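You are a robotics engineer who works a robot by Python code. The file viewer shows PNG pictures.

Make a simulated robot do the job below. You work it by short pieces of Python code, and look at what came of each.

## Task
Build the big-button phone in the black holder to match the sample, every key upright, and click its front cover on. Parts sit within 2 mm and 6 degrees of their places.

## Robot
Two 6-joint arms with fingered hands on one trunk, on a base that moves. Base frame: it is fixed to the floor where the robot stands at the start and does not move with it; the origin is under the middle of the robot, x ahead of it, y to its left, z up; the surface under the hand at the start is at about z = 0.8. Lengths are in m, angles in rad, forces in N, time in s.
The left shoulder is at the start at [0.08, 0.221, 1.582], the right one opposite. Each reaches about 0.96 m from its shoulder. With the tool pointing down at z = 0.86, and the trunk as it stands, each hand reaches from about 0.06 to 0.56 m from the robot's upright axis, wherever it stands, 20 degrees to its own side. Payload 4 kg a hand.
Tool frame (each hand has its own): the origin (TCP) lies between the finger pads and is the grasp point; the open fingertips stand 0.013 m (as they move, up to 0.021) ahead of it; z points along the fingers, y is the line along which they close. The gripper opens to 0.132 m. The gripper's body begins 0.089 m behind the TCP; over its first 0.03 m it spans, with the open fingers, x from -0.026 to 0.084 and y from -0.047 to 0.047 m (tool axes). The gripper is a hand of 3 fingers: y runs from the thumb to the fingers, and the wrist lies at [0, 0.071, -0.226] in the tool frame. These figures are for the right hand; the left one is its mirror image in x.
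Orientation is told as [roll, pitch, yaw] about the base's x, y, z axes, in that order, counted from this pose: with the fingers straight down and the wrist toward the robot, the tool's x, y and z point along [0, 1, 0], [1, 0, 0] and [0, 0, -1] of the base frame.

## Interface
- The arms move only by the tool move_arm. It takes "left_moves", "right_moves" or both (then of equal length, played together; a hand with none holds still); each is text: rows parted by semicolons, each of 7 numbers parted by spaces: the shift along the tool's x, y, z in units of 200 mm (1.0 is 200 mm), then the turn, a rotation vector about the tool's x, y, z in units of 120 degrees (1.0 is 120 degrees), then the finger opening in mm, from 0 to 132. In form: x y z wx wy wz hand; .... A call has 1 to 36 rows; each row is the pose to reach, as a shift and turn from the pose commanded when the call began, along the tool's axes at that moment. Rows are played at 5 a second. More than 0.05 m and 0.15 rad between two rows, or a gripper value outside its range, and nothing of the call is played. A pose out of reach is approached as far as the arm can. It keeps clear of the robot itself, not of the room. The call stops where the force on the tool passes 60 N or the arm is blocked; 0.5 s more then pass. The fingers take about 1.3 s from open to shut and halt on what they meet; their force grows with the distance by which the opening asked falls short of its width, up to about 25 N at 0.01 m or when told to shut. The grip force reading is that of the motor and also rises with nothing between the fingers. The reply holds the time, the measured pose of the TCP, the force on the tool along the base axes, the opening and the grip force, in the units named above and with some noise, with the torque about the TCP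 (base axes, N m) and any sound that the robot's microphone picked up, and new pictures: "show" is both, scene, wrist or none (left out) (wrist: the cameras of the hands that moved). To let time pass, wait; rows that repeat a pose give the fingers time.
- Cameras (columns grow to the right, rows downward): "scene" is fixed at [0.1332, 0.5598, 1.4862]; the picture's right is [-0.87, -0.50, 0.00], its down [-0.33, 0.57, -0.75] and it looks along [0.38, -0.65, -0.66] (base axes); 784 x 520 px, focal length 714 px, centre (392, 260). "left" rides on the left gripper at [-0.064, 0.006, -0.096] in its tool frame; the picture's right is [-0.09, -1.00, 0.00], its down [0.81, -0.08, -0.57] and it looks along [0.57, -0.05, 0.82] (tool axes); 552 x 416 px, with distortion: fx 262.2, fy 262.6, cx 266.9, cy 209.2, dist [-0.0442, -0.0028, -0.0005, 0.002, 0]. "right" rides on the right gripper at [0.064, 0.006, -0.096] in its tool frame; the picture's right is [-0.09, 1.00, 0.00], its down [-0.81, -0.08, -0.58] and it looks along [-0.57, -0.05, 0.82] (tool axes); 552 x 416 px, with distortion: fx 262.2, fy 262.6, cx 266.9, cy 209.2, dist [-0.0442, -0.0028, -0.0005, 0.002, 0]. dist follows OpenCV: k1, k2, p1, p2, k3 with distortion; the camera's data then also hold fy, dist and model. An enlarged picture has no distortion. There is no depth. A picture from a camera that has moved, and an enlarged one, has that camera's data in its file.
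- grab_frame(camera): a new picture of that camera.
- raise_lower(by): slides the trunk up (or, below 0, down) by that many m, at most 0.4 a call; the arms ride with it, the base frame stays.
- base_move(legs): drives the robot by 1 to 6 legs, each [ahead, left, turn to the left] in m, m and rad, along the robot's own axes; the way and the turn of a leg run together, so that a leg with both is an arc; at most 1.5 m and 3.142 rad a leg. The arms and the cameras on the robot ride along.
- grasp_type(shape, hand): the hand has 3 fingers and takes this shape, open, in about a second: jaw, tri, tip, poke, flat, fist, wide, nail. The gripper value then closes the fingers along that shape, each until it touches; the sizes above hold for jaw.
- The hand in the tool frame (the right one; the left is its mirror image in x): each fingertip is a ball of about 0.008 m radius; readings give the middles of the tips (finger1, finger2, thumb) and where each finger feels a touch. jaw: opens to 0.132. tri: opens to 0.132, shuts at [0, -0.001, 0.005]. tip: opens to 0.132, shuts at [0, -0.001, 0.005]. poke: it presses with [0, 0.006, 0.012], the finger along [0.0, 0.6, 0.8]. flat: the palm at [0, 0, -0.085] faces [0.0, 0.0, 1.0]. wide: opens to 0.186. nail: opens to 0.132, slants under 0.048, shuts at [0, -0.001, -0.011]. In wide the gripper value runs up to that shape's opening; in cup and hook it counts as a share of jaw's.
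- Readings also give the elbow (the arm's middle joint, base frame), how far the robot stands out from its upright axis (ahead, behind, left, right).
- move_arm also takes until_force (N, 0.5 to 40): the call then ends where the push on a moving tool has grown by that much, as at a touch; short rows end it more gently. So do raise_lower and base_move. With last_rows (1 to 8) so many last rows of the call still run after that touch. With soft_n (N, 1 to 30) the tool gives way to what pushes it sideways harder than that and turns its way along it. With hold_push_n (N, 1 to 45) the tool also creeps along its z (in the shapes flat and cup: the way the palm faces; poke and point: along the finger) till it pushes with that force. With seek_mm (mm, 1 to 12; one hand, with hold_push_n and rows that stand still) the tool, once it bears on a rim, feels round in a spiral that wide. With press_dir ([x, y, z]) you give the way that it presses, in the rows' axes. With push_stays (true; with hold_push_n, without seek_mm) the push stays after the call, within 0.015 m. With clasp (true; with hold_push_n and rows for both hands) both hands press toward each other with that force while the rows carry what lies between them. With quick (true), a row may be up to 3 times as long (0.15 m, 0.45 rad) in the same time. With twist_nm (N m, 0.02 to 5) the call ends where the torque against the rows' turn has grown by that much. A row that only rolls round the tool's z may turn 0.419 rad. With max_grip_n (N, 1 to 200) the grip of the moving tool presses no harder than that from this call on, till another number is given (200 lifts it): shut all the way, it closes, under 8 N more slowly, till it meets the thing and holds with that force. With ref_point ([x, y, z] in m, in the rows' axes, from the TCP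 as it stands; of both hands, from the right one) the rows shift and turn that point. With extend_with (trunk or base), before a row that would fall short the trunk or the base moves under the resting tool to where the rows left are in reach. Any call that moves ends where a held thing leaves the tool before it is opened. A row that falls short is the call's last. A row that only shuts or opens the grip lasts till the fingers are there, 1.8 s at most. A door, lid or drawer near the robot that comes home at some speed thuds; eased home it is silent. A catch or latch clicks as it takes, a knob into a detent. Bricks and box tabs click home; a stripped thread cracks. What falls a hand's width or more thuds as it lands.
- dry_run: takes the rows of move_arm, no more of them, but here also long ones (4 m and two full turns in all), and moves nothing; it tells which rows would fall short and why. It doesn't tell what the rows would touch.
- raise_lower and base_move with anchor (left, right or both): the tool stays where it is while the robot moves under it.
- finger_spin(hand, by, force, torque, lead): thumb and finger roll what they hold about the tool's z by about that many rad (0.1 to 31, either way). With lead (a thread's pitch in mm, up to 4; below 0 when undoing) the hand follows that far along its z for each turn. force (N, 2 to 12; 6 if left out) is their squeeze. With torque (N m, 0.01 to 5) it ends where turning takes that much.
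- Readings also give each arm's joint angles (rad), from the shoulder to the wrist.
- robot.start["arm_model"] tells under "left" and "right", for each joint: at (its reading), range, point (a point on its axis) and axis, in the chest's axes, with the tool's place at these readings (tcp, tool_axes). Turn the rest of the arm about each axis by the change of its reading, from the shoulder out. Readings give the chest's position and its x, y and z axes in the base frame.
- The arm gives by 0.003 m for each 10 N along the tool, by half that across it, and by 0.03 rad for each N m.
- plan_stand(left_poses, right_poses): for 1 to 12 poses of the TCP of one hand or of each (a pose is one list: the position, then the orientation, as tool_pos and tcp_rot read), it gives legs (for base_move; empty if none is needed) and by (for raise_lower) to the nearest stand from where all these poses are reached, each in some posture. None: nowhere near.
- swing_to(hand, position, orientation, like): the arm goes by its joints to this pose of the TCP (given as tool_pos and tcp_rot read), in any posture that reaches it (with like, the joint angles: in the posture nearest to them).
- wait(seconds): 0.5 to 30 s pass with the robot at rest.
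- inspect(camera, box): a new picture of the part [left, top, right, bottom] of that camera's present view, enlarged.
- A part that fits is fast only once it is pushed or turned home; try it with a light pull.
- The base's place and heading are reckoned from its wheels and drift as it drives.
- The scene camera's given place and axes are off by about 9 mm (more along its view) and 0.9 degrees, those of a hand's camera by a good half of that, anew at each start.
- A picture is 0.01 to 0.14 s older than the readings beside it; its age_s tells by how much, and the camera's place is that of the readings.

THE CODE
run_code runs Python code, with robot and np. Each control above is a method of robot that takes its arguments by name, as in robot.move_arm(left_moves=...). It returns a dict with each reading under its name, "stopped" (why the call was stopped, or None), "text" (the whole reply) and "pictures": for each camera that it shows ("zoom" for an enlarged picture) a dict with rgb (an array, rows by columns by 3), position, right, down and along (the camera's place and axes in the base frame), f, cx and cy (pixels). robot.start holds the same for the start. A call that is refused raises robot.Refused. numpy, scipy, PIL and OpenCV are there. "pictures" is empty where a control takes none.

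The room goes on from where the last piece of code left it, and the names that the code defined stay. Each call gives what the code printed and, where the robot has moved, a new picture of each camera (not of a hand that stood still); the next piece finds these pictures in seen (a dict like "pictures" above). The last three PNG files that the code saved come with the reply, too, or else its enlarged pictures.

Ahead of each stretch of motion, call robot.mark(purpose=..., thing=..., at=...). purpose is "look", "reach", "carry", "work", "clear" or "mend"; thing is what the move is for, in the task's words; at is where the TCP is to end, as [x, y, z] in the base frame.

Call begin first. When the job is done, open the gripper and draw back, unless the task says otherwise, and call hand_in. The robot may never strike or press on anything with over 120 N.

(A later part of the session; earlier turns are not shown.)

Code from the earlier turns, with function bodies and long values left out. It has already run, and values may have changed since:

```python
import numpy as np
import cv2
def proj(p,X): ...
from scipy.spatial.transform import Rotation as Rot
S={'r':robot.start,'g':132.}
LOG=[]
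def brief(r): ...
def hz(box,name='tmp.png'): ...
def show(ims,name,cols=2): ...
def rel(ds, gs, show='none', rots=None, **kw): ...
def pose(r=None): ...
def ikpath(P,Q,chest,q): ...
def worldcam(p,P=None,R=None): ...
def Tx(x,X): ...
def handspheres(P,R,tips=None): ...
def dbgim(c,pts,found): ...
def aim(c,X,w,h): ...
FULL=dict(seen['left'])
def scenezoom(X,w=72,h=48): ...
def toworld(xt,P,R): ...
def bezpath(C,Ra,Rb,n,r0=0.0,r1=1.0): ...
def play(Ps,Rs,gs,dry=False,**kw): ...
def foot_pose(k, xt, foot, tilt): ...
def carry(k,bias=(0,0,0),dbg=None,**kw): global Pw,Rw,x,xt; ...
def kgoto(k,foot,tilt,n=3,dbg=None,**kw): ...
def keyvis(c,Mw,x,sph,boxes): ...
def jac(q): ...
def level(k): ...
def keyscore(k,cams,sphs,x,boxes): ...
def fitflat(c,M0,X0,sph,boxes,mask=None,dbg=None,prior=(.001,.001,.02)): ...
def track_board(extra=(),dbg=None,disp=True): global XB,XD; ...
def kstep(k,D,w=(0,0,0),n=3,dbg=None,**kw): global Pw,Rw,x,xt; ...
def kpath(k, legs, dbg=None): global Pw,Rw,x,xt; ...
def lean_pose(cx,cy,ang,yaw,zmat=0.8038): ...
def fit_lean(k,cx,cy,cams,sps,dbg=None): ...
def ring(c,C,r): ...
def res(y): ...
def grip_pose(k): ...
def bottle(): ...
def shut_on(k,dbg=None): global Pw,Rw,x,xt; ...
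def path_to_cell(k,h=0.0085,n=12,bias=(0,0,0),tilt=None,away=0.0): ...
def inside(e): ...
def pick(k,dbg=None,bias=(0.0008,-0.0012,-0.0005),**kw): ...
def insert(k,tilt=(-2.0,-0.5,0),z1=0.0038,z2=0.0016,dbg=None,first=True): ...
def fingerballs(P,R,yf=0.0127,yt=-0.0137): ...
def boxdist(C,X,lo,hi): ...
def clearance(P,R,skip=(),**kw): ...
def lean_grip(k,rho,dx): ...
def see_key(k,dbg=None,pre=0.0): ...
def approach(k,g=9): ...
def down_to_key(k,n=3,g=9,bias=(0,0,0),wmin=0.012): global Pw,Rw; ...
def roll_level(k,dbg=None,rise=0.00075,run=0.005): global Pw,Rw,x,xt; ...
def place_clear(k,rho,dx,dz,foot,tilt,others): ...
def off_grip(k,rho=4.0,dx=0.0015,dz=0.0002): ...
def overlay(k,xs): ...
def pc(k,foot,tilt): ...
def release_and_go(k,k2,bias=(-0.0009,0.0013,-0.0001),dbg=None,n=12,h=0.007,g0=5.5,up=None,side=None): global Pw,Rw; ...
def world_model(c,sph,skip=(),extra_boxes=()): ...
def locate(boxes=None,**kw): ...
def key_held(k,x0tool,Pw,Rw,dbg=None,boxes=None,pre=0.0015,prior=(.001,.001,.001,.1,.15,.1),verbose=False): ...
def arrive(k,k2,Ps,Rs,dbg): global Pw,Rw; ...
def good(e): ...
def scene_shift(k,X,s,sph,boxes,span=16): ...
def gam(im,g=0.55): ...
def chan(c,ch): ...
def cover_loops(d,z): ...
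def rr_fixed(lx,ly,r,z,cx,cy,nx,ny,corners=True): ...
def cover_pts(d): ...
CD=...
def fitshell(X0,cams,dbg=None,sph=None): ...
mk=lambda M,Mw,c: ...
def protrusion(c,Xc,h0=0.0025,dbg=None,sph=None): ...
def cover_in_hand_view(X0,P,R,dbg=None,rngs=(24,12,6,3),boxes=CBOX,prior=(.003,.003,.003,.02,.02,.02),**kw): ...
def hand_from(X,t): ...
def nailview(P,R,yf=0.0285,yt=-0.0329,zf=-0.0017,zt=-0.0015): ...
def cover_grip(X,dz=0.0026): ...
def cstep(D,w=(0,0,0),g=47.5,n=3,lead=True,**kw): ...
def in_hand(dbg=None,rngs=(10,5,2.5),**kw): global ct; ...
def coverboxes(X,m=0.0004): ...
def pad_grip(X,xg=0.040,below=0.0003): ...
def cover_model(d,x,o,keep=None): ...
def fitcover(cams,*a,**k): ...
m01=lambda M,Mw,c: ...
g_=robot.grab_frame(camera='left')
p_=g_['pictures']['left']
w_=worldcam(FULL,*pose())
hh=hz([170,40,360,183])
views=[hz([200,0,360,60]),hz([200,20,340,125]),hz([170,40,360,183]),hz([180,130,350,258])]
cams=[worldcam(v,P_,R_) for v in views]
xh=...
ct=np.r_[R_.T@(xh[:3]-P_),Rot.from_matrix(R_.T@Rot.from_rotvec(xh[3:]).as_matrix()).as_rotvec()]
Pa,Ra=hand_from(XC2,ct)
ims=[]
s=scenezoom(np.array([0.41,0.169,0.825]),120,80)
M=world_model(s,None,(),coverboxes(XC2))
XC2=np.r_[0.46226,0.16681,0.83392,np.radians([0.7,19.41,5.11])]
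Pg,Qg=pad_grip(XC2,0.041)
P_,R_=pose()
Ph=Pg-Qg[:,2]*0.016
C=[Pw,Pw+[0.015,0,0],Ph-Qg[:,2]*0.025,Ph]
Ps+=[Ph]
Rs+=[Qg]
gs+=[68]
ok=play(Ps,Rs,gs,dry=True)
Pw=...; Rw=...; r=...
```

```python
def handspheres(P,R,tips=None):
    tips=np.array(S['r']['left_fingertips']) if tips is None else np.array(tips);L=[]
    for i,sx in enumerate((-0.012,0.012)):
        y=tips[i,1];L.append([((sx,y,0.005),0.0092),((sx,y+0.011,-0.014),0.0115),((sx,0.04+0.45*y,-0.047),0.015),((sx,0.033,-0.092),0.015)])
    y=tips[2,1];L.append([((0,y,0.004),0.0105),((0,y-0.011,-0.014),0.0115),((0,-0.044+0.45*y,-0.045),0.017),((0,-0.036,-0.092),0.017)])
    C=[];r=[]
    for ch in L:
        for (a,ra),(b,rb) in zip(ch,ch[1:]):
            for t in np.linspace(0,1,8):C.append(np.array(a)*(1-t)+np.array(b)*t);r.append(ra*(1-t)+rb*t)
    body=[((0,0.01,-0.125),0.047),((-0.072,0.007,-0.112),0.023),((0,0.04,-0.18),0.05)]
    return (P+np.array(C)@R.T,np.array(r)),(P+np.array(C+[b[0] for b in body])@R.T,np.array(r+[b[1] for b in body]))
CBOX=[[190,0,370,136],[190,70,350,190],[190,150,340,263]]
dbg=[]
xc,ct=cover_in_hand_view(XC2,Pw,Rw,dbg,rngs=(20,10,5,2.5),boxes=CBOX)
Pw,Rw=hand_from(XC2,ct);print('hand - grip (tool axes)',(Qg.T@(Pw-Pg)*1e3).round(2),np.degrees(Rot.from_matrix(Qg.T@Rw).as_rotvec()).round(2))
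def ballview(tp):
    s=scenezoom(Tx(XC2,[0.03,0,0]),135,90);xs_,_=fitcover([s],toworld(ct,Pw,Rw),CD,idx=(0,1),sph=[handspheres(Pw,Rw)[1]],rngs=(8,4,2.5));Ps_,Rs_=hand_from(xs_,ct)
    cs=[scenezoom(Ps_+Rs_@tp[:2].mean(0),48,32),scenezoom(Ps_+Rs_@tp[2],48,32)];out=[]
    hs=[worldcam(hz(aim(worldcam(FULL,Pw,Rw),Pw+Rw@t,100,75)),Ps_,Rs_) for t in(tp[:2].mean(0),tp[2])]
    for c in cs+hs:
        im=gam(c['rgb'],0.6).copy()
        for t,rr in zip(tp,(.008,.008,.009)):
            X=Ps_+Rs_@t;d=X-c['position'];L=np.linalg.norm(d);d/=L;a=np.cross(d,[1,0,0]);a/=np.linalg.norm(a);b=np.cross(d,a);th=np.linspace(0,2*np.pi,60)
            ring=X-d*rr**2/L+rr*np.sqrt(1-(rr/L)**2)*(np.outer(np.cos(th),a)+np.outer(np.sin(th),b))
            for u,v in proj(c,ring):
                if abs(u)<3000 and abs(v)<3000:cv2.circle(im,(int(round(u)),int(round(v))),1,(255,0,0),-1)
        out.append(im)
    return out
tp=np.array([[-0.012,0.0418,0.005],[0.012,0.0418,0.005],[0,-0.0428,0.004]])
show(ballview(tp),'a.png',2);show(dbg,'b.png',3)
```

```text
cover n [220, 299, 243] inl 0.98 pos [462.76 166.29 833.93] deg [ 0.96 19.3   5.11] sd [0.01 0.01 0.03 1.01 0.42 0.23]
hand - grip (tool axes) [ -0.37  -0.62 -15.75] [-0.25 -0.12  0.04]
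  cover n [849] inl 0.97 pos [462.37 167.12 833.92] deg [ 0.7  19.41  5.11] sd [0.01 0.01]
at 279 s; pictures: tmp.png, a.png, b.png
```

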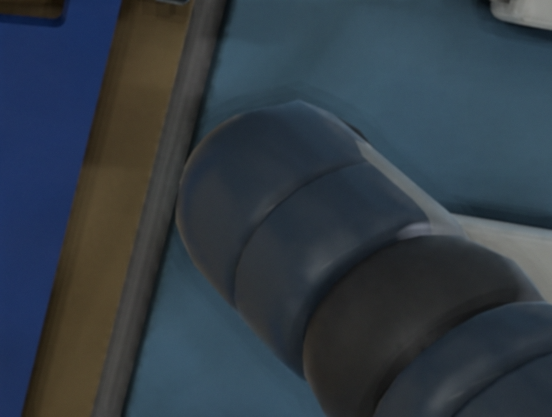

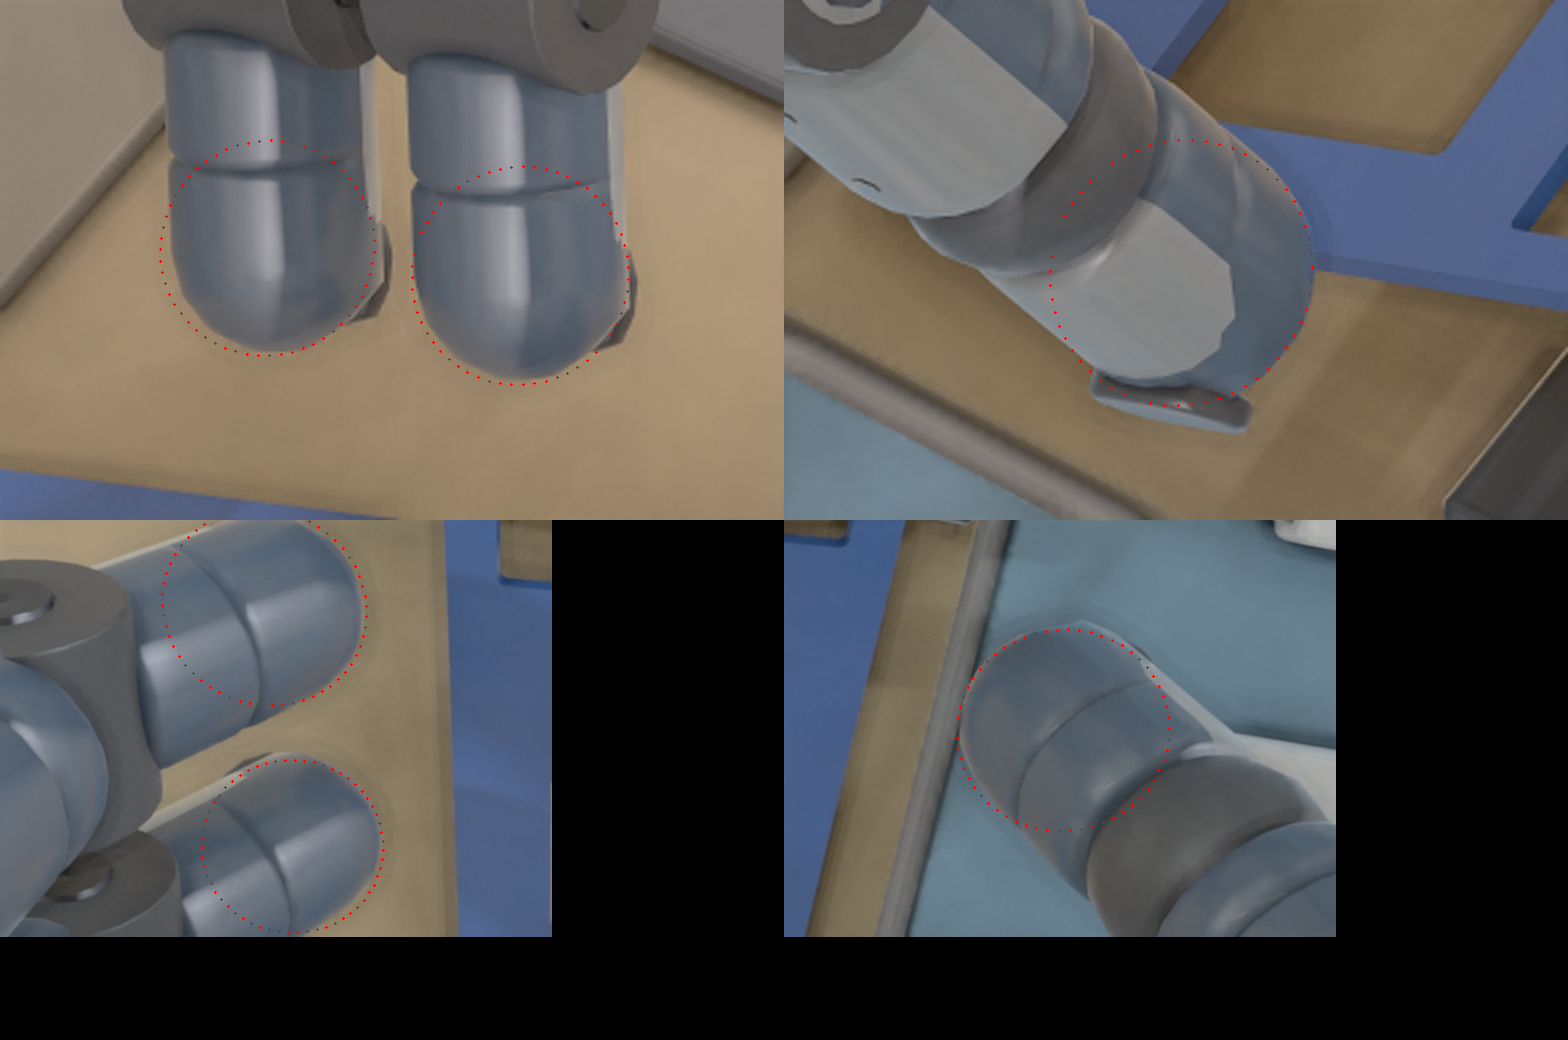

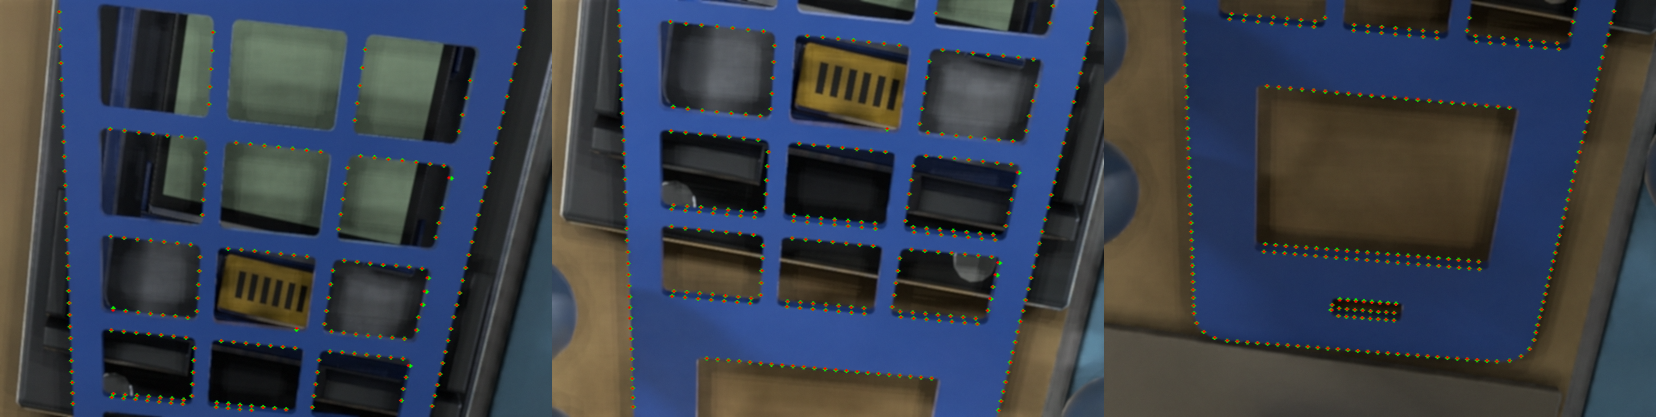

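```python
D=Pg-Pw
cstep(D,g=63,n=4,lead=False)
dbg=[]
xc,ct=cover_in_hand_view(XC2,Pw+D,Rw,dbg,rngs=(14,7,3),boxes=CBOX)
Pw,Rw=hand_from(XC2,ct)
def padheights(t=None):
    t=ct if t is None else t;Q=Rot.from_rotvec(t[3:]).as_matrix()
    B=(np.array([[-0.012,0.037,0.005],[0.012,0.037,0.005],[0,-0.038,0.004]])-t[:3])@Q
    print('  pad centres over the mid-plane mm',((B[:,2]+CD['t']/2)*1e3).round(2),'x',(B[:,0]*1e3).round(1),'y',(B[:,1]*1e3).round(2))
print('hand - grip (tool axes)',(Qg.T@(Pw-Pg)*1e3).round(2),np.degrees(Rot.from_matrix(Qg.T@Rw).as_rotvec()).round(2));padheights()
tp=np.array([[-0.012,0.0393,0.005],[0.012,0.0393,0.005],[0,-0.0403,0.004]])
show(ballview(tp),'a.png',2)
```

```text
t 279.9 stop None pos [0.5031, 0.1691, 0.8233] rot [-0.338, 0.013, -1.481] F [0.3, -0.6, -0.3] w 0.0626 gf 0.1 q [-0.23, 0.445, 0.0, 0.843, -0.586, -1.799, -1.353] chest 1.4909
  tips [[-0.012, 0.0391, 0.005], [0.0124, 0.0389, 0.0045], [-0.0007, -0.0407, 0.004]] touch None []
  cover n [210, 296, 264] inl 0.97 pos [462.67 167.31 833.24] deg [ 0.69 19.47  5.11] sd [0.01 0.01 0.03 0.84 0.4  0.21]
hand - grip (tool axes) [-0.66  0.45 -0.54] [-0.24 -0.06  0.04]
  pad centres over the mid-plane mm [0.41 0.38 0.08] x [28.3 52.3 40.4] y [-37.46 -37.48  37.54]
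  cover n [838] inl 0.97 pos [462.37 167.12 833.92] deg [ 0.7  19.41  5.11] sd [0.01 0.01]
at 280 s; pictures: scene, left, tmp.png, a.png
```

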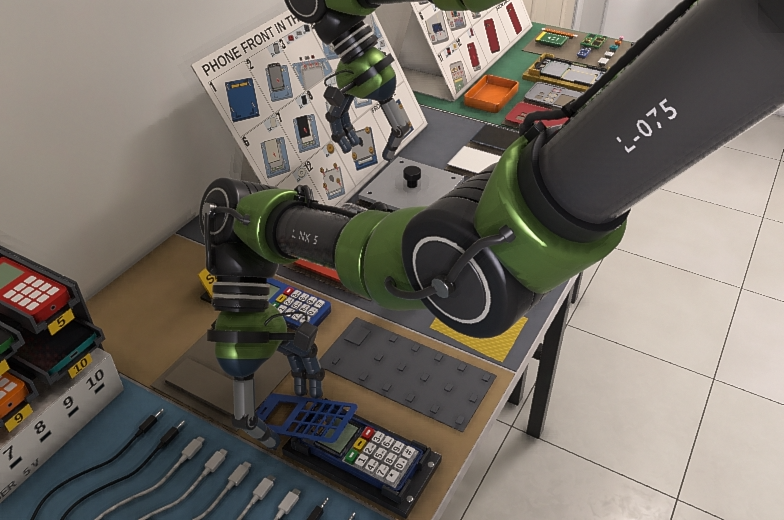

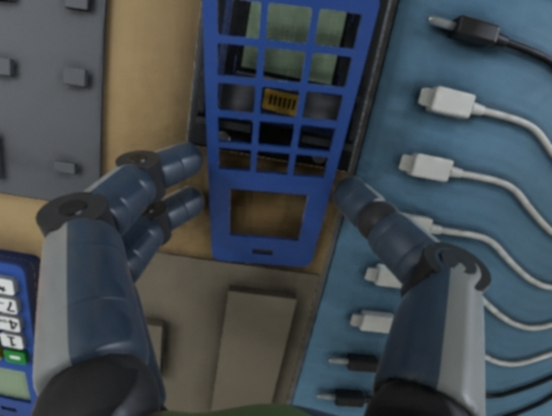

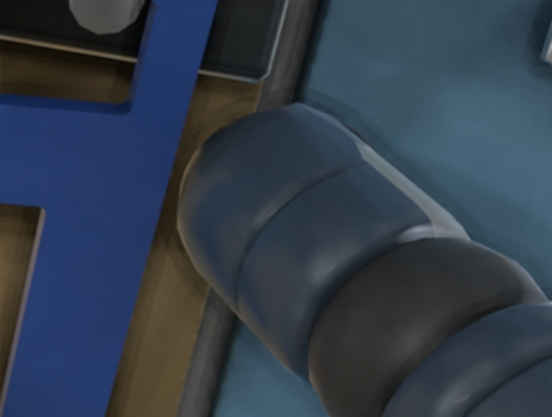

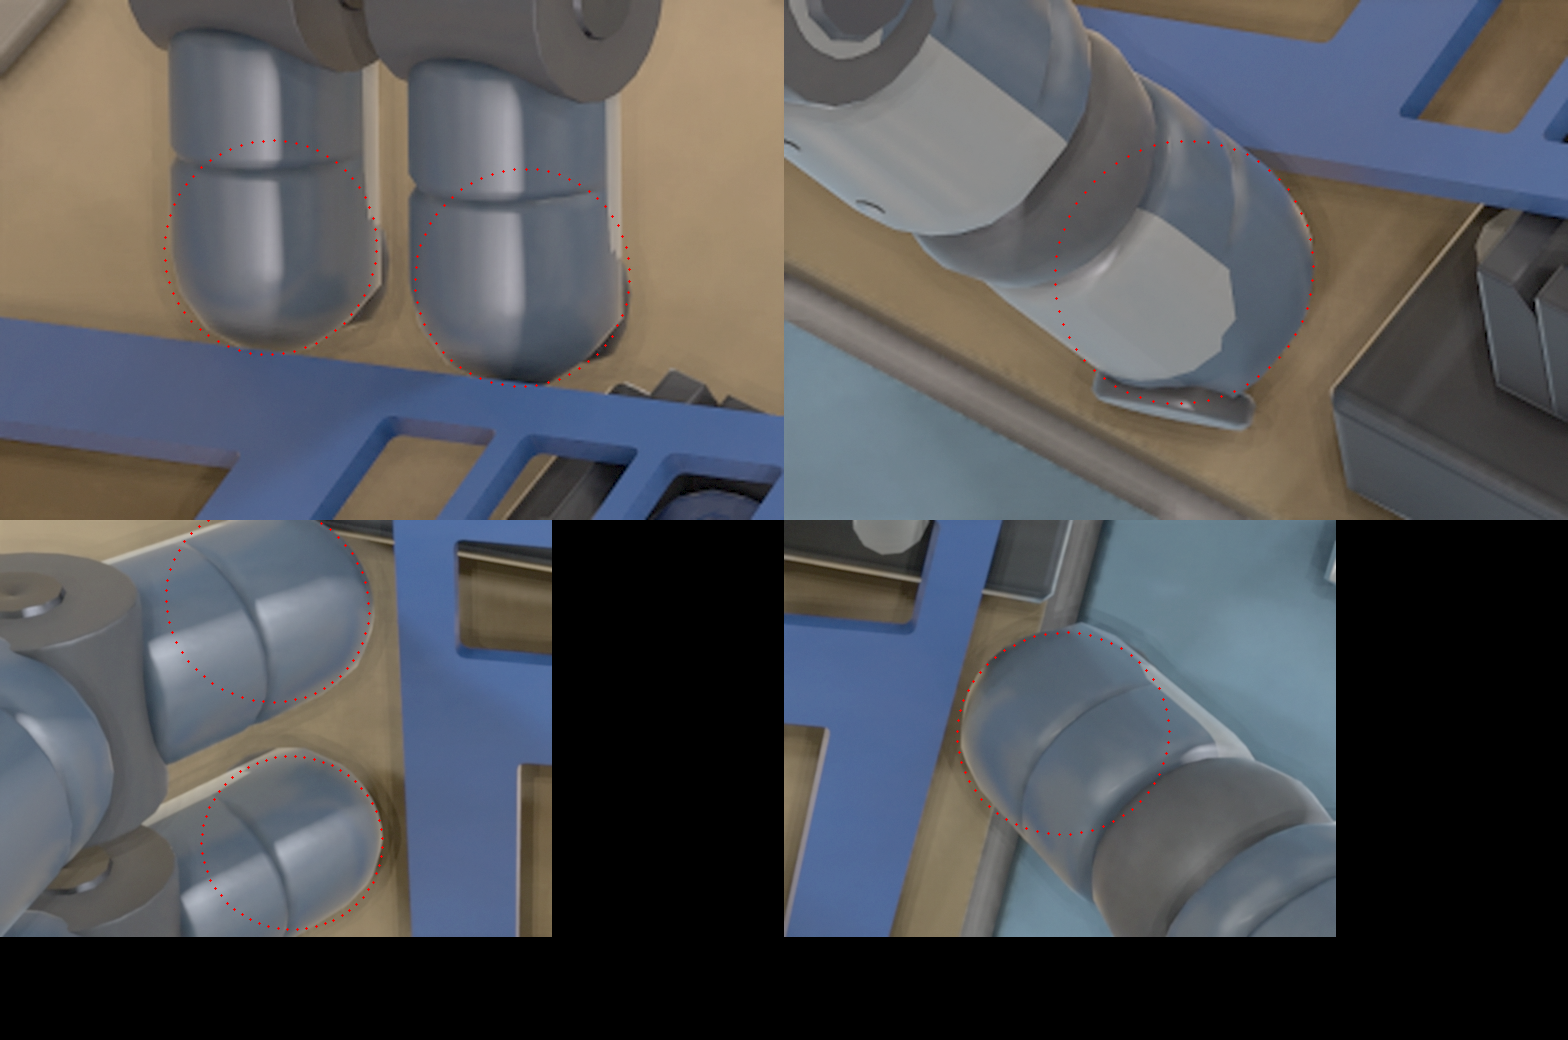

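```python
GC=46
D=Qg@np.array([0,-0.0004,0.0007])
r=rel([D,D,D],[63,63,GC],max_grip_n=6)
dbg=[]
xc,ct=cover_in_hand_view(XC2,Pw+D,Rw,dbg,rngs=(10,5,2.5),boxes=CBOX)
Pw,Rw=hand_from(XC2,ct);padheights();ct0=ct.copy()
tp=np.array([[-0.012,0.037,0.005],[0.012,0.037,0.005],[0,-0.038,0.004]])
show(ballview(tp),'a.png',2)
```

```text
t 281.2 stop None pos [0.5018, 0.1712, 0.8218] rot [-0.338, 0.013, -1.481] F [-0.8, -0.8, -0.2] w 0.0497 gf 6.5 q [-0.229, 0.443, 0.0, 0.843, -0.588, -1.798, -1.354] chest 1.4909
  tips [[-0.0123, 0.0319, 0.0051], [0.0119, 0.0331, 0.0051], [0.0001, -0.0317, 0.0032]] touch None []
  cover n [29, 41, 30] inl 0.58 pos [462.38 166.5  835.53] deg [ 1.39 20.58  5.37] sd [0.03 0.05 0.11 4.5  1.51 0.95]
  pad centres over the mid-plane mm [-0.84 -0.39 -1.81] x [28.6 52.6 41.1] y [-37.   -37.17  37.91]
  cover n [167] inl 0.44 pos [462.64 167.39 833.92] deg [ 0.7  19.41  5.11] sd [0.03 0.04]
at 281 s; pictures: scene, left, tmp.png, a.png
```

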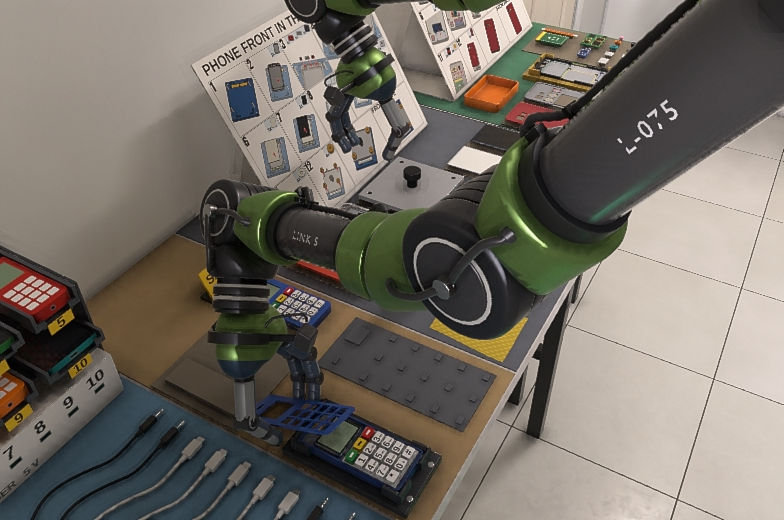

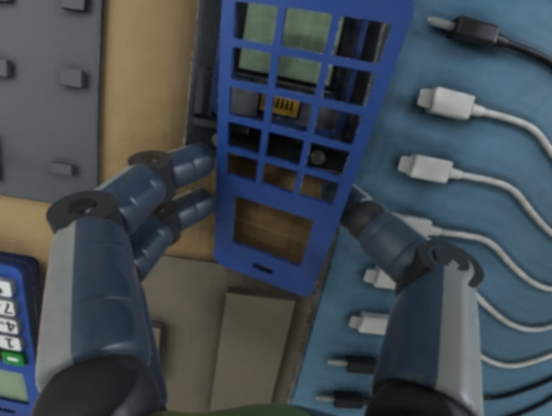

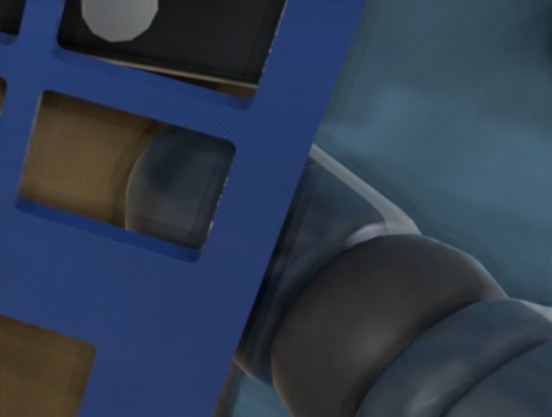

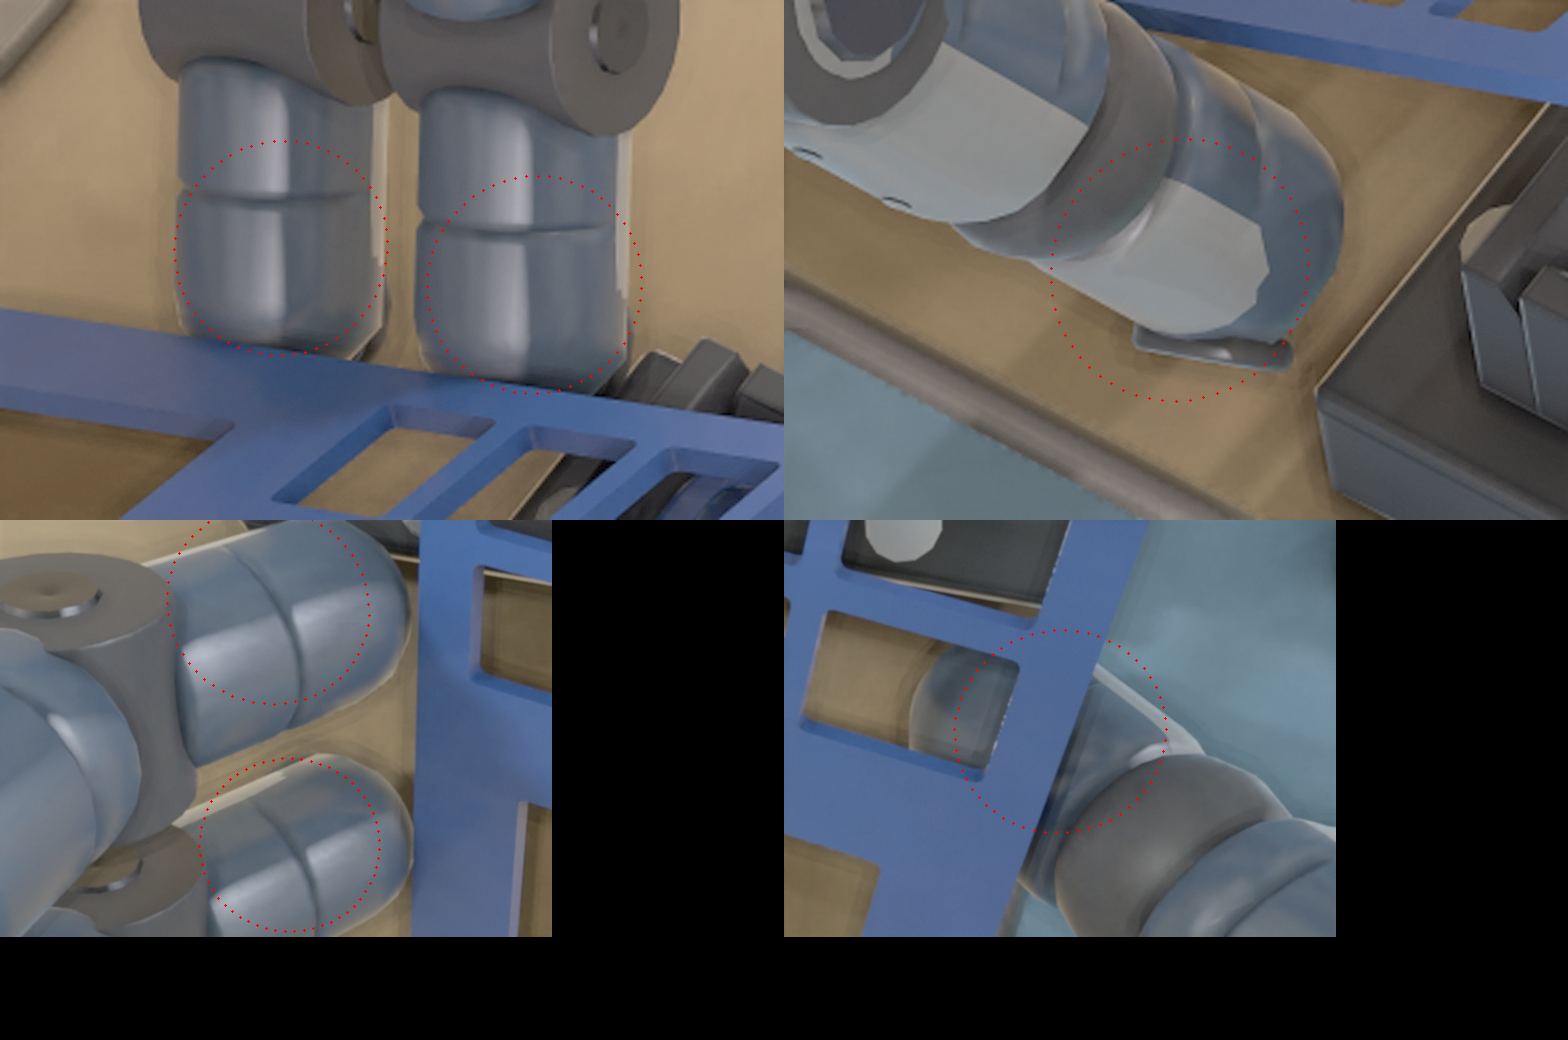

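```python
print(S['r']['text'][:520])
for i in range(2,23):
    r=LOG[i];print(i,'t %.1f'%r['t'],r['left_shape'],'w %.1f'%(r['left_grip_width']*1e3),'gf',r['left_gripper_force'],'F',r['left_wrist_force'],'z',r['left_tool_pos'][2],(np.array(r['left_fingertips'])*1e3).round(1).tolist(),[None if t is None else (np.array(t)*1e3).round(1).tolist() for t in r['left_touch']] if 'left_touch' in r else None)
P_,R_=pose()
a=scenezoom(np.array([0.485,0.175,0.825]),135,90)
c=hz([200,0,420,165]);d=hz([190,150,390,300])
show([gam(a['rgb'],0.75),c,d],'a.png',2)
```

```text
t: 281.2
left_tool_pos: [0.5018, 0.1712, 0.8218]
left_tcp_rot: [-0.338, 0.013, -1.481]
left_wrist_force: [-0.8, -0.8, -0.2]
left_mean force: [0.08, -0.3, 0.18]
left_torque: [0.02, 0.0, -0.01]
left_grip_width: 0.0497
left_gripper_force: 6.5
left_shape: jaw
left_fingertips: [[-0.0123, 0.0319, 0.0051], [0.0119, 0.0331, 0.0051], [0.0001, -0.0317, 0.0032]]
left_joint angles: [-0.229, 0.443, 0.0, 0.843, -0.588, -1.798, -1.354]
left_elbow: [0.2695, 0.1768, 1.1672]
right_tool_pos: [0.6405, -0.2345, 0.9213]
right_tcp_rot: [
2 t 16.0 tip w 20.7 gf 0.1 F [-0.5, -0.7, 0.0] z 0.8313 [[-11.3, 17.7, 4.8], [12.3, 18.0, 5.3], [0.0, -19.0, 3.7]] None
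3 t 18.1 tip w 21.0 gf 0.0 F [-1.1, -0.8, 0.9] z 0.8181 [[-11.3, 17.7, 4.8], [12.3, 18.0, 5.3], [0.0, -19.0, 3.7]] [None, None, [-0.7, -19.8, 14.8]]
4 t 20.1 tip w 0.7 gf 4.5 F [0.1, 0.8, 2.4] z 0.8201 [[-11.7, 6.2, 4.8], [11.8, 8.1, 5.0], [0.3, -6.4, 2.1]] [[-8.9, 4.5, 10.0], [6.6, 6.4, 10.2], [-0.3, -2.9, 10.0]]
5 t 21.1 tip w 15.7 gf 0.0 F [-0.5, 0.4, -0.1] z 0.819 [[-11.9, 16.0, 4.8], [11.4, 15.0, 4.5], [-0.8, -17.4, 4.0]] None
6 t 23.9 tip w 0.1 gf 3.1 F [0.9, 0.3, 0.3] z 0.8173 [[-12.4, 7.9, 5.1], [11.7, 7.0, 4.4], [-0.5, -9.0, 4.7]] [[-9.7, 2.5, 8.2], [5.5, 4.5, 7.9], [-3.5, -2.7, 7.8]]
7 t 25.1 tip w 0.1 gf 3.8 F [-0.2, 0.0, -0.3] z 0.8389 [[-12.9, 5.5, 3.9], [11.3, 4.9, 4.6], [0.2, -5.0, 2.8]] None
8 t 26.0 tip w 21.6 gf 0.0 F [0.5, 0.7, -0.7] z 0.8389 [[-12.1, 19.7, 4.7], [11.7, 18.1, 5.0], [0.2, -19.4, 3.8]] None
9 t 27.6 tip w 15.0 gf 0.4 F [-0.1, -0.4, 0.3] z 0.819 [[-12.2, 14.4, 5.1], [12.2, 13.0, 3.8], [-0.2, -15.7, 2.8]] None
10 t 29.0 tip w 0.0 gf 2.8 F [0.6, 0.6, 2.8] z 0.8175 [[-11.8, 11.2, 5.7], [11.5, 7.0, 5.7], [-0.2, -9.2, 4.0]] [[-9.7, 6.1, 11.3], None, [-1.5, -6.6, 12.4]]
11 t 30.2 tip w 0.0 gf 4.0 F [0.2, -0.1, -0.6] z 0.8243 [[-12.3, 5.8, 4.2], [11.6, 5.8, 4.0], [0.3, -4.8, 3.4]] None
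12 t 31.3 tip w 30.0 gf 0.0 F [-0.6, -0.2, -0.3] z 0.8467 [[-11.8, 23.0, 5.1], [12.8, 22.7, 4.7], [-0.1, -24.3, 3.3]] None
13 t 36.8 nail w 18.3 gf 0.1 F [1.1, 0.3, -0.2] z 0.8183 [[-13.0, 17.4, -10.5], [12.6, 17.4, -11.4], [0.5, -17.2, -11.4]] None
14 t 38.4 nail w 7.2 gf 0.1 F [0.3, -0.2, 0.0] z 0.8052 [[-11.8, 12.5, -11.5], [11.8, 12.1, -10.6], [0.2, -11.9, -12.2]] None
15 t 39.5 nail w 0.0 gf 2.4 F [0.1, 0.3, 0.1] z 0.8035 [[-12.3, 9.1, -10.0], [12.0, 6.0, -11.6], [-0.4, -7.5, -12.0]] [[-7.2, 3.3, -3.2], None, [-4.2, -4.1, -5.1]]
16 t 40.6 nail w 0.0 gf 3.2 F [-0.8, -0.5, 0.5] z 0.8114 [[-12.3, 9.1, -10.0], [11.8, 5.2, -12.1], [-0.4, -6.9, -11.6]] [[-6.6, 3.7, -2.8], None, [-4.6, -3.9, -4.3]]
17 t 43.0 nail w 0.0 gf 3.0 F [-0.4, 1.0, -0.1] z 0.8324 [[-12.2, 7.4, -10.7], [11.8, 5.2, -12.1], [-0.1, -8.0, -11.9]] [[-7.2, 2.3, -2.5], None, [-5.0, -6.1, -1.3]]
18 t 45.7 nail w 0.0 gf 3.1 F [-0.8, 0.0, 0.3] z 0.8284 [[-12.1, 8.1, -9.5], [11.8, 5.2, -12.1], [-0.4, -7.0, -12.4]] [[-8.7, 2.7, -3.8], None, [-4.7, -5.3, -1.9]]
19 t 46.8 nail w 0.0 gf 3.1 F [0.0, 0.2, 1.0] z 0.8242 [[-11.8, 7.9, -11.2], [11.8, 5.2, -12.1], [0.3, -8.4, -10.8]] [[-9.8, 2.7, -4.4], None, [-5.4, -4.7, -1.5]]
20 t 47.4 nail w 0.0 gf 3.0 F [0.2, -0.9, 1.8] z 0.8245 [[-11.8, 7.9, -11.2], [11.8, 5.2, -12.1], [0.3, -8.4, -10.8]] [[-11.1, 2.9, -3.1], None, [-5.0, -5.4, -2.2]]
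21 t 49.9 nail w 10.0 gf 0.1 F [-1.2, 0.6, 0.6] z 0.8362 [[-12.0, 12.5, -11.1], [12.6, 11.4, -10.6], [0.3, -13.3, -11.6]] None
22 t 54.1 nail w 45.9 gf 0.0 F [-0.4, -0.3, -0.6] z 0.8212 [[-11.6, 31.4, -10.0], [11.8, 31.2, -10.4], [-0.2, -33.1, -11.7]] None
at 281 s; pictures: tmp.png, a.png
```

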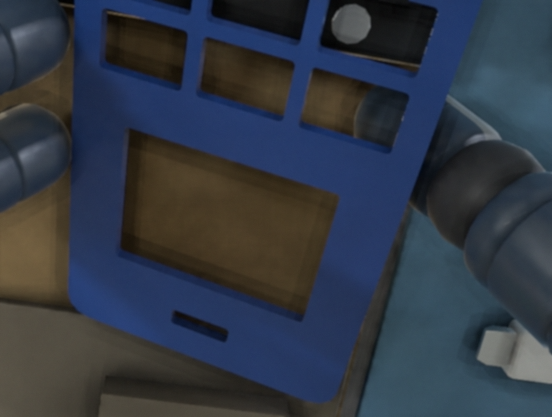

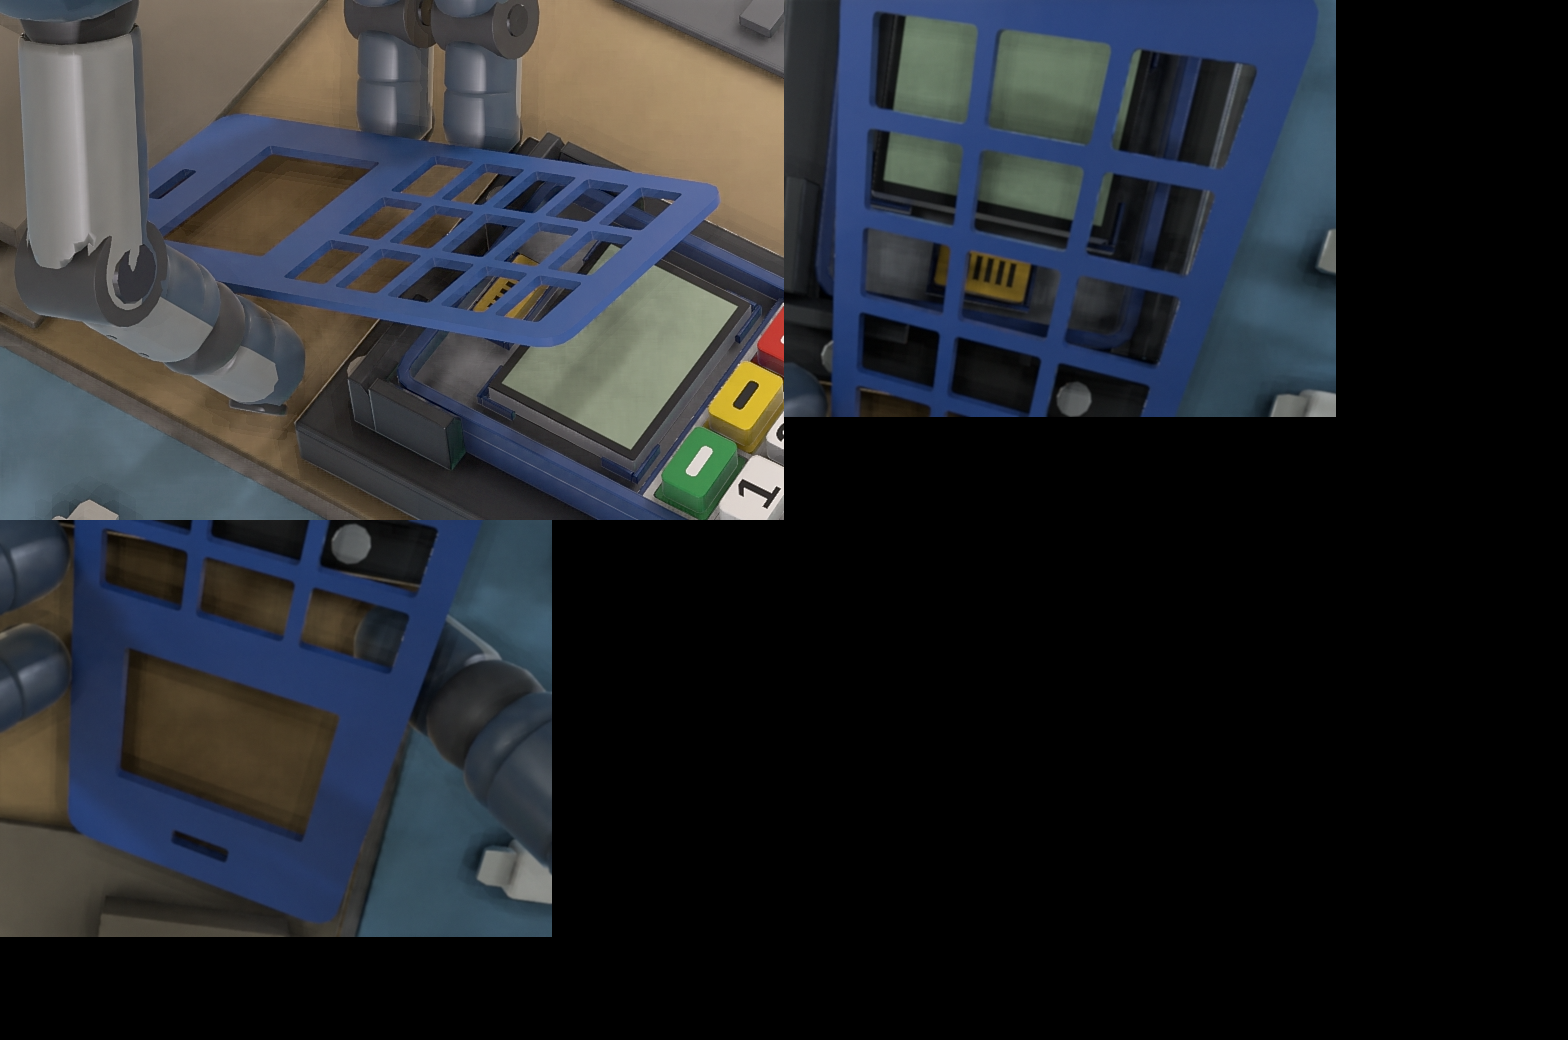

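```python
z=np.zeros(3);up=-Qg[:,2]
r=rel([z,z,z,z,z,z,up*0.003,up*0.010,up*0.016,up*0.018],[52,56,60,65,71,80,84,84,84,84])
Pw=Pw+up*0.018
a=scenezoom(np.array([0.485,0.175,0.825]),135,90)
dbg=[a['rgb']]
try:
    P_,R_=pose();xc,ct=cover_in_hand_view(XC2+[0,0.003,0,0,0,0],P_+[-0.001,0.0005,0.0012],R_,dbg,rngs=(30,20,10,5,2.5),boxes=CBOX,prior=(.005,.005,.003,.03,.03,.1))
except Exception as e:print(e)
show(dbg,'a.png',2)
```

```text
t 285.2 stop None pos [0.5081, 0.1693, 0.8395] rot [-0.338, 0.013, -1.481] F [-0.5, 0.4, 0.3] w 0.0842 gf 0.1 q [-0.225, 0.445, 0.0, 0.892, -0.597, -1.838, -1.386] chest 1.4909
  tips [[-0.012, 0.0499, 0.0057], [0.0112, 0.0498, 0.0067], [-0.0005, -0.0514, 0.0036]] touch None []
  cover n [215, 305, 263] inl 0.99 pos [462.87 174.42 834.12] deg [ 0.04 19.39  0.7 ] sd [0.01 0.01 0.04 0.99 0.46 0.24]
at 285 s; pictures: scene, left, tmp.png, a.png
```

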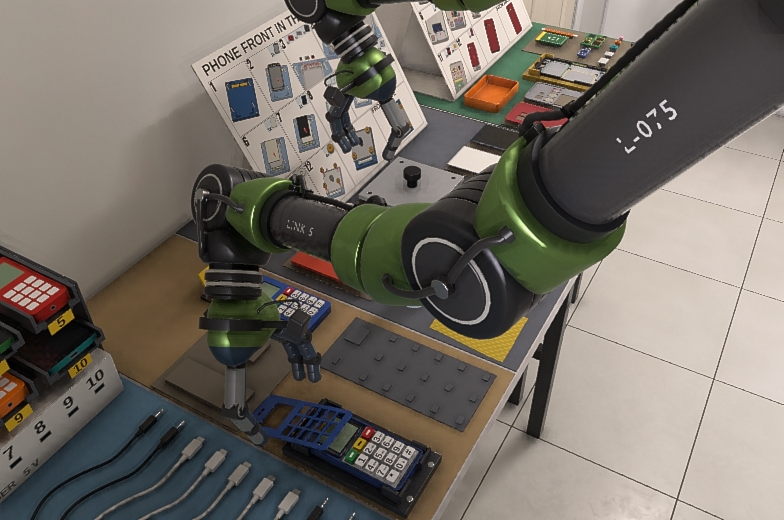

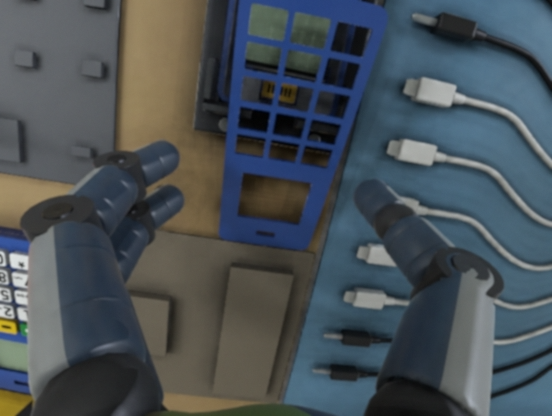

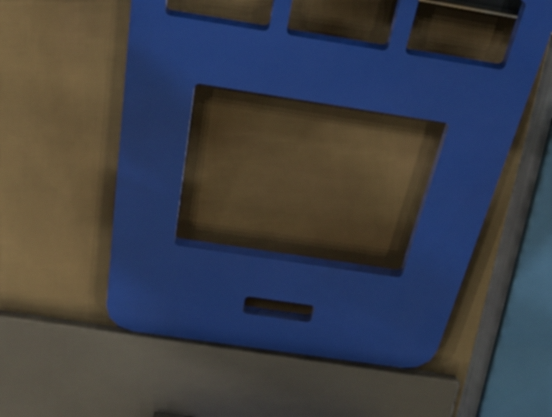

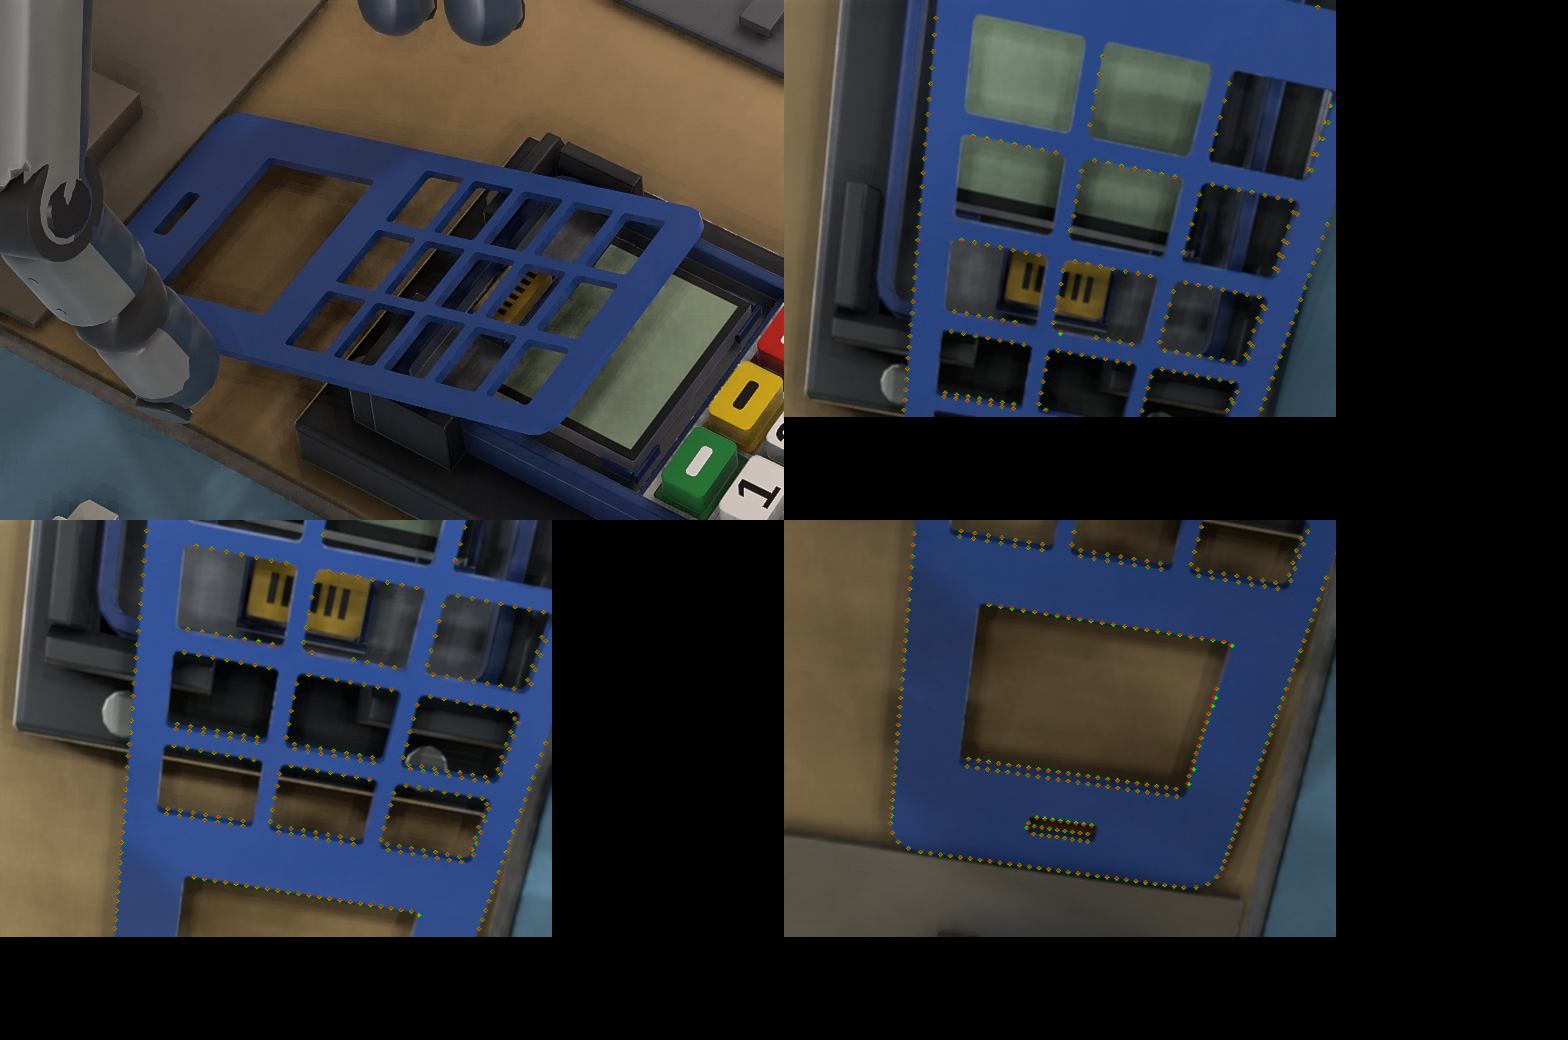

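```python
XC2=xc.copy();Pw,Rw=hand_from(XC2,ct)
def nail_grip(X,xg=0.038,dz=0.00345,tilt=0.022):
    Rc=Rot.from_rotvec(X[3:]).as_matrix();return Tx(X,[xg,-0.0026,-dz]),Rc@Rot.from_rotvec([tilt,0,0]).as_matrix()@np.diag([1,-1,-1.])
Pg,Qg=nail_grip(XC2);print(Pg,Qg.T@(Pw-Pg))
q=np.array(S['r']['left_joint angles']);print(ikpath(Pg,Qg,np.array(S['r']['chest position']),q))
robot.mark(purpose='mend',thing='front cover',at=[float(v) for v in Pg])
r=robot.grasp_type(shape='nail',hand='left');S['r']=r;LOG.append(r);brief(r);print(r['left_fingertips'])
def handspheres(P,R,tips=None):
    tips=np.array(S['r']['left_fingertips']) if tips is None else np.array(tips);L=[]
    for i,sx in enumerate((-0.012,0.012)):
        y=tips[i,1];L.append([((sx,y,-0.011),0.0087),((sx,y+0.0215,-0.0175),0.0108),((sx,0.046+0.4*y,-0.047),0.014),((sx,0.033,-0.092),0.014)])
    y=tips[2,1];L.append([((0,y,-0.0118),0.0102),((0,y-0.018,-0.023),0.011),((0,-0.05+0.4*y,-0.047),0.016),((0,-0.036,-0.092),0.016)])
    C=[];r=[]
    for ch in L:
        for (a,ra),(b,rb) in zip(ch,ch[1:]):
            for t in np.linspace(0,1,8):C.append(np.array(a)*(1-t)+np.array(b)*t);r.append(ra*(1-t)+rb*t)
    for c,rr in[((-0.012,tips[0,1]-0.001,-0.004),0.006),((0.012,tips[1,1]-0.001,-0.004),0.006),((0,tips[2,1]-0.002,-0.004),0.006)]:C.append(np.array(c));r.append(rr)
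    body=[((0,0.01,-0.125),0.047),((-0.072,0.007,-0.112),0.023),((0,0.04,-0.18),0.05)]
    return (P+np.array(C)@R.T,np.array(r)),(P+np.array(C+[b[0] for b in body])@R.T,np.array(r+[b[1] for b in body]))
# the fingers close and slant while the hand squares up at its present height; then it sinks
up=-Qg[:,2];h0=float(up@(Pw-Pg));Pm=Pg+up*h0;Ph=Pg+up*0.0042
Ps,Rs=bezpath([Pw,Pm],Rw,Qg,5,0,1)
for s_ in(0.0,0.12,0.45,0.82,1,1):Ps.append(Pm+(Ph-Pm)*s_);Rs.append(Qg)
gs=[47.5]*len(Ps)
if play(Ps,Rs,gs,dry=True):
    r=play(Ps,Rs,gs,max_grip_n=200);print(r['left_fingertips'],r.get('left_touch'));Pw,Rw=Ph,Qg
    CBOX=[[180,5,370,148],[180,70,350,198],[190,170,350,290]]
    dbg=[];xc,ct=cover_in_hand_view(XC2,Pw,Rw,dbg,rngs=(20,10,5,2.5),boxes=CBOX)
    Pw,Rw=hand_from(XC2,ct)
    def bite(t=None):
        t=ct if t is None else t;Q=Rot.from_rotvec(t[3:]).as_matrix();out=[]
        for xt_,sy in((-0.012,-1),(0.012,-1),(0,1)):
            a=Tx(t,[0,sy*CD['w']/2,0]);p=a+Q[:,0]*(xt_-a[0])/Q[0,0];out.append(p)
        out=np.array(out)*1e3;print('  top edge in the tool: y',out[:,1].round(2),'z',out[:,2].round(2),'grip x %.1f'%(-(Q.T@t[:3])[0]*1e3));return out
    print('hand - grip (tool axes)',(Qg.T@(Pw-Pg)*1e3).round(2),np.degrees(Rot.from_matrix(Qg.T@Rw).as_rotvec()).round(2));bite()
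    show(dbg,'a.png',3)
```

```text
[0.4976 0.1723 0.8182] [ 0.0015  0.002  -0.0244]
(array([-0.2443,  0.4346,  0.    ,  0.8284, -0.6252, -1.7499, -1.4016]), np.float64(6.074153149078964e-09))
t 286.1 stop None pos [0.5079, 0.1692, 0.8395] rot [-0.338, 0.013, -1.481] F [0.2, 1.1, 0.8] w 0.132 gf 0.1 q [-0.227, 0.445, 0.0, 0.892, -0.595, -1.838, -1.386] chest 1.4909
[[-0.0121, 0.0742, 0.0063], [0.0124, 0.0744, 0.0055], [-0.0001, -0.0756, 0.0046]]
every row is in reach
t 288.5 stop None pos [0.5014, 0.1732, 0.8198] rot [-0.338, 0.027, -1.566] F [0.8, 0.5, -0.1] w 0.0479 gf 0.2 q [-0.246, 0.429, 0.0, 0.855, -0.632, -1.763, -1.407] chest 1.4909
[[-0.0119, 0.0317, -0.0108], [0.0112, 0.0316, -0.0113], [0.0, -0.0335, -0.0125]] None
  cover n [204, 280, 232] inl 0.97 pos [463.12 174.49 834.82] deg [-0.18 19.43  0.71] sd [0.01 0.01 0.03 0.83 0.37 0.23]
hand - grip (tool axes) [-0.    0.08 -3.47] [ 0.22  0.03 -0.03]
  top edge in the tool: y [ 26.39  26.4  -31.9 ] z [-0.67 -0.66  0.84] grip x 38.0
at 289 s; pictures: scene, left, tmp.png, a.png
```

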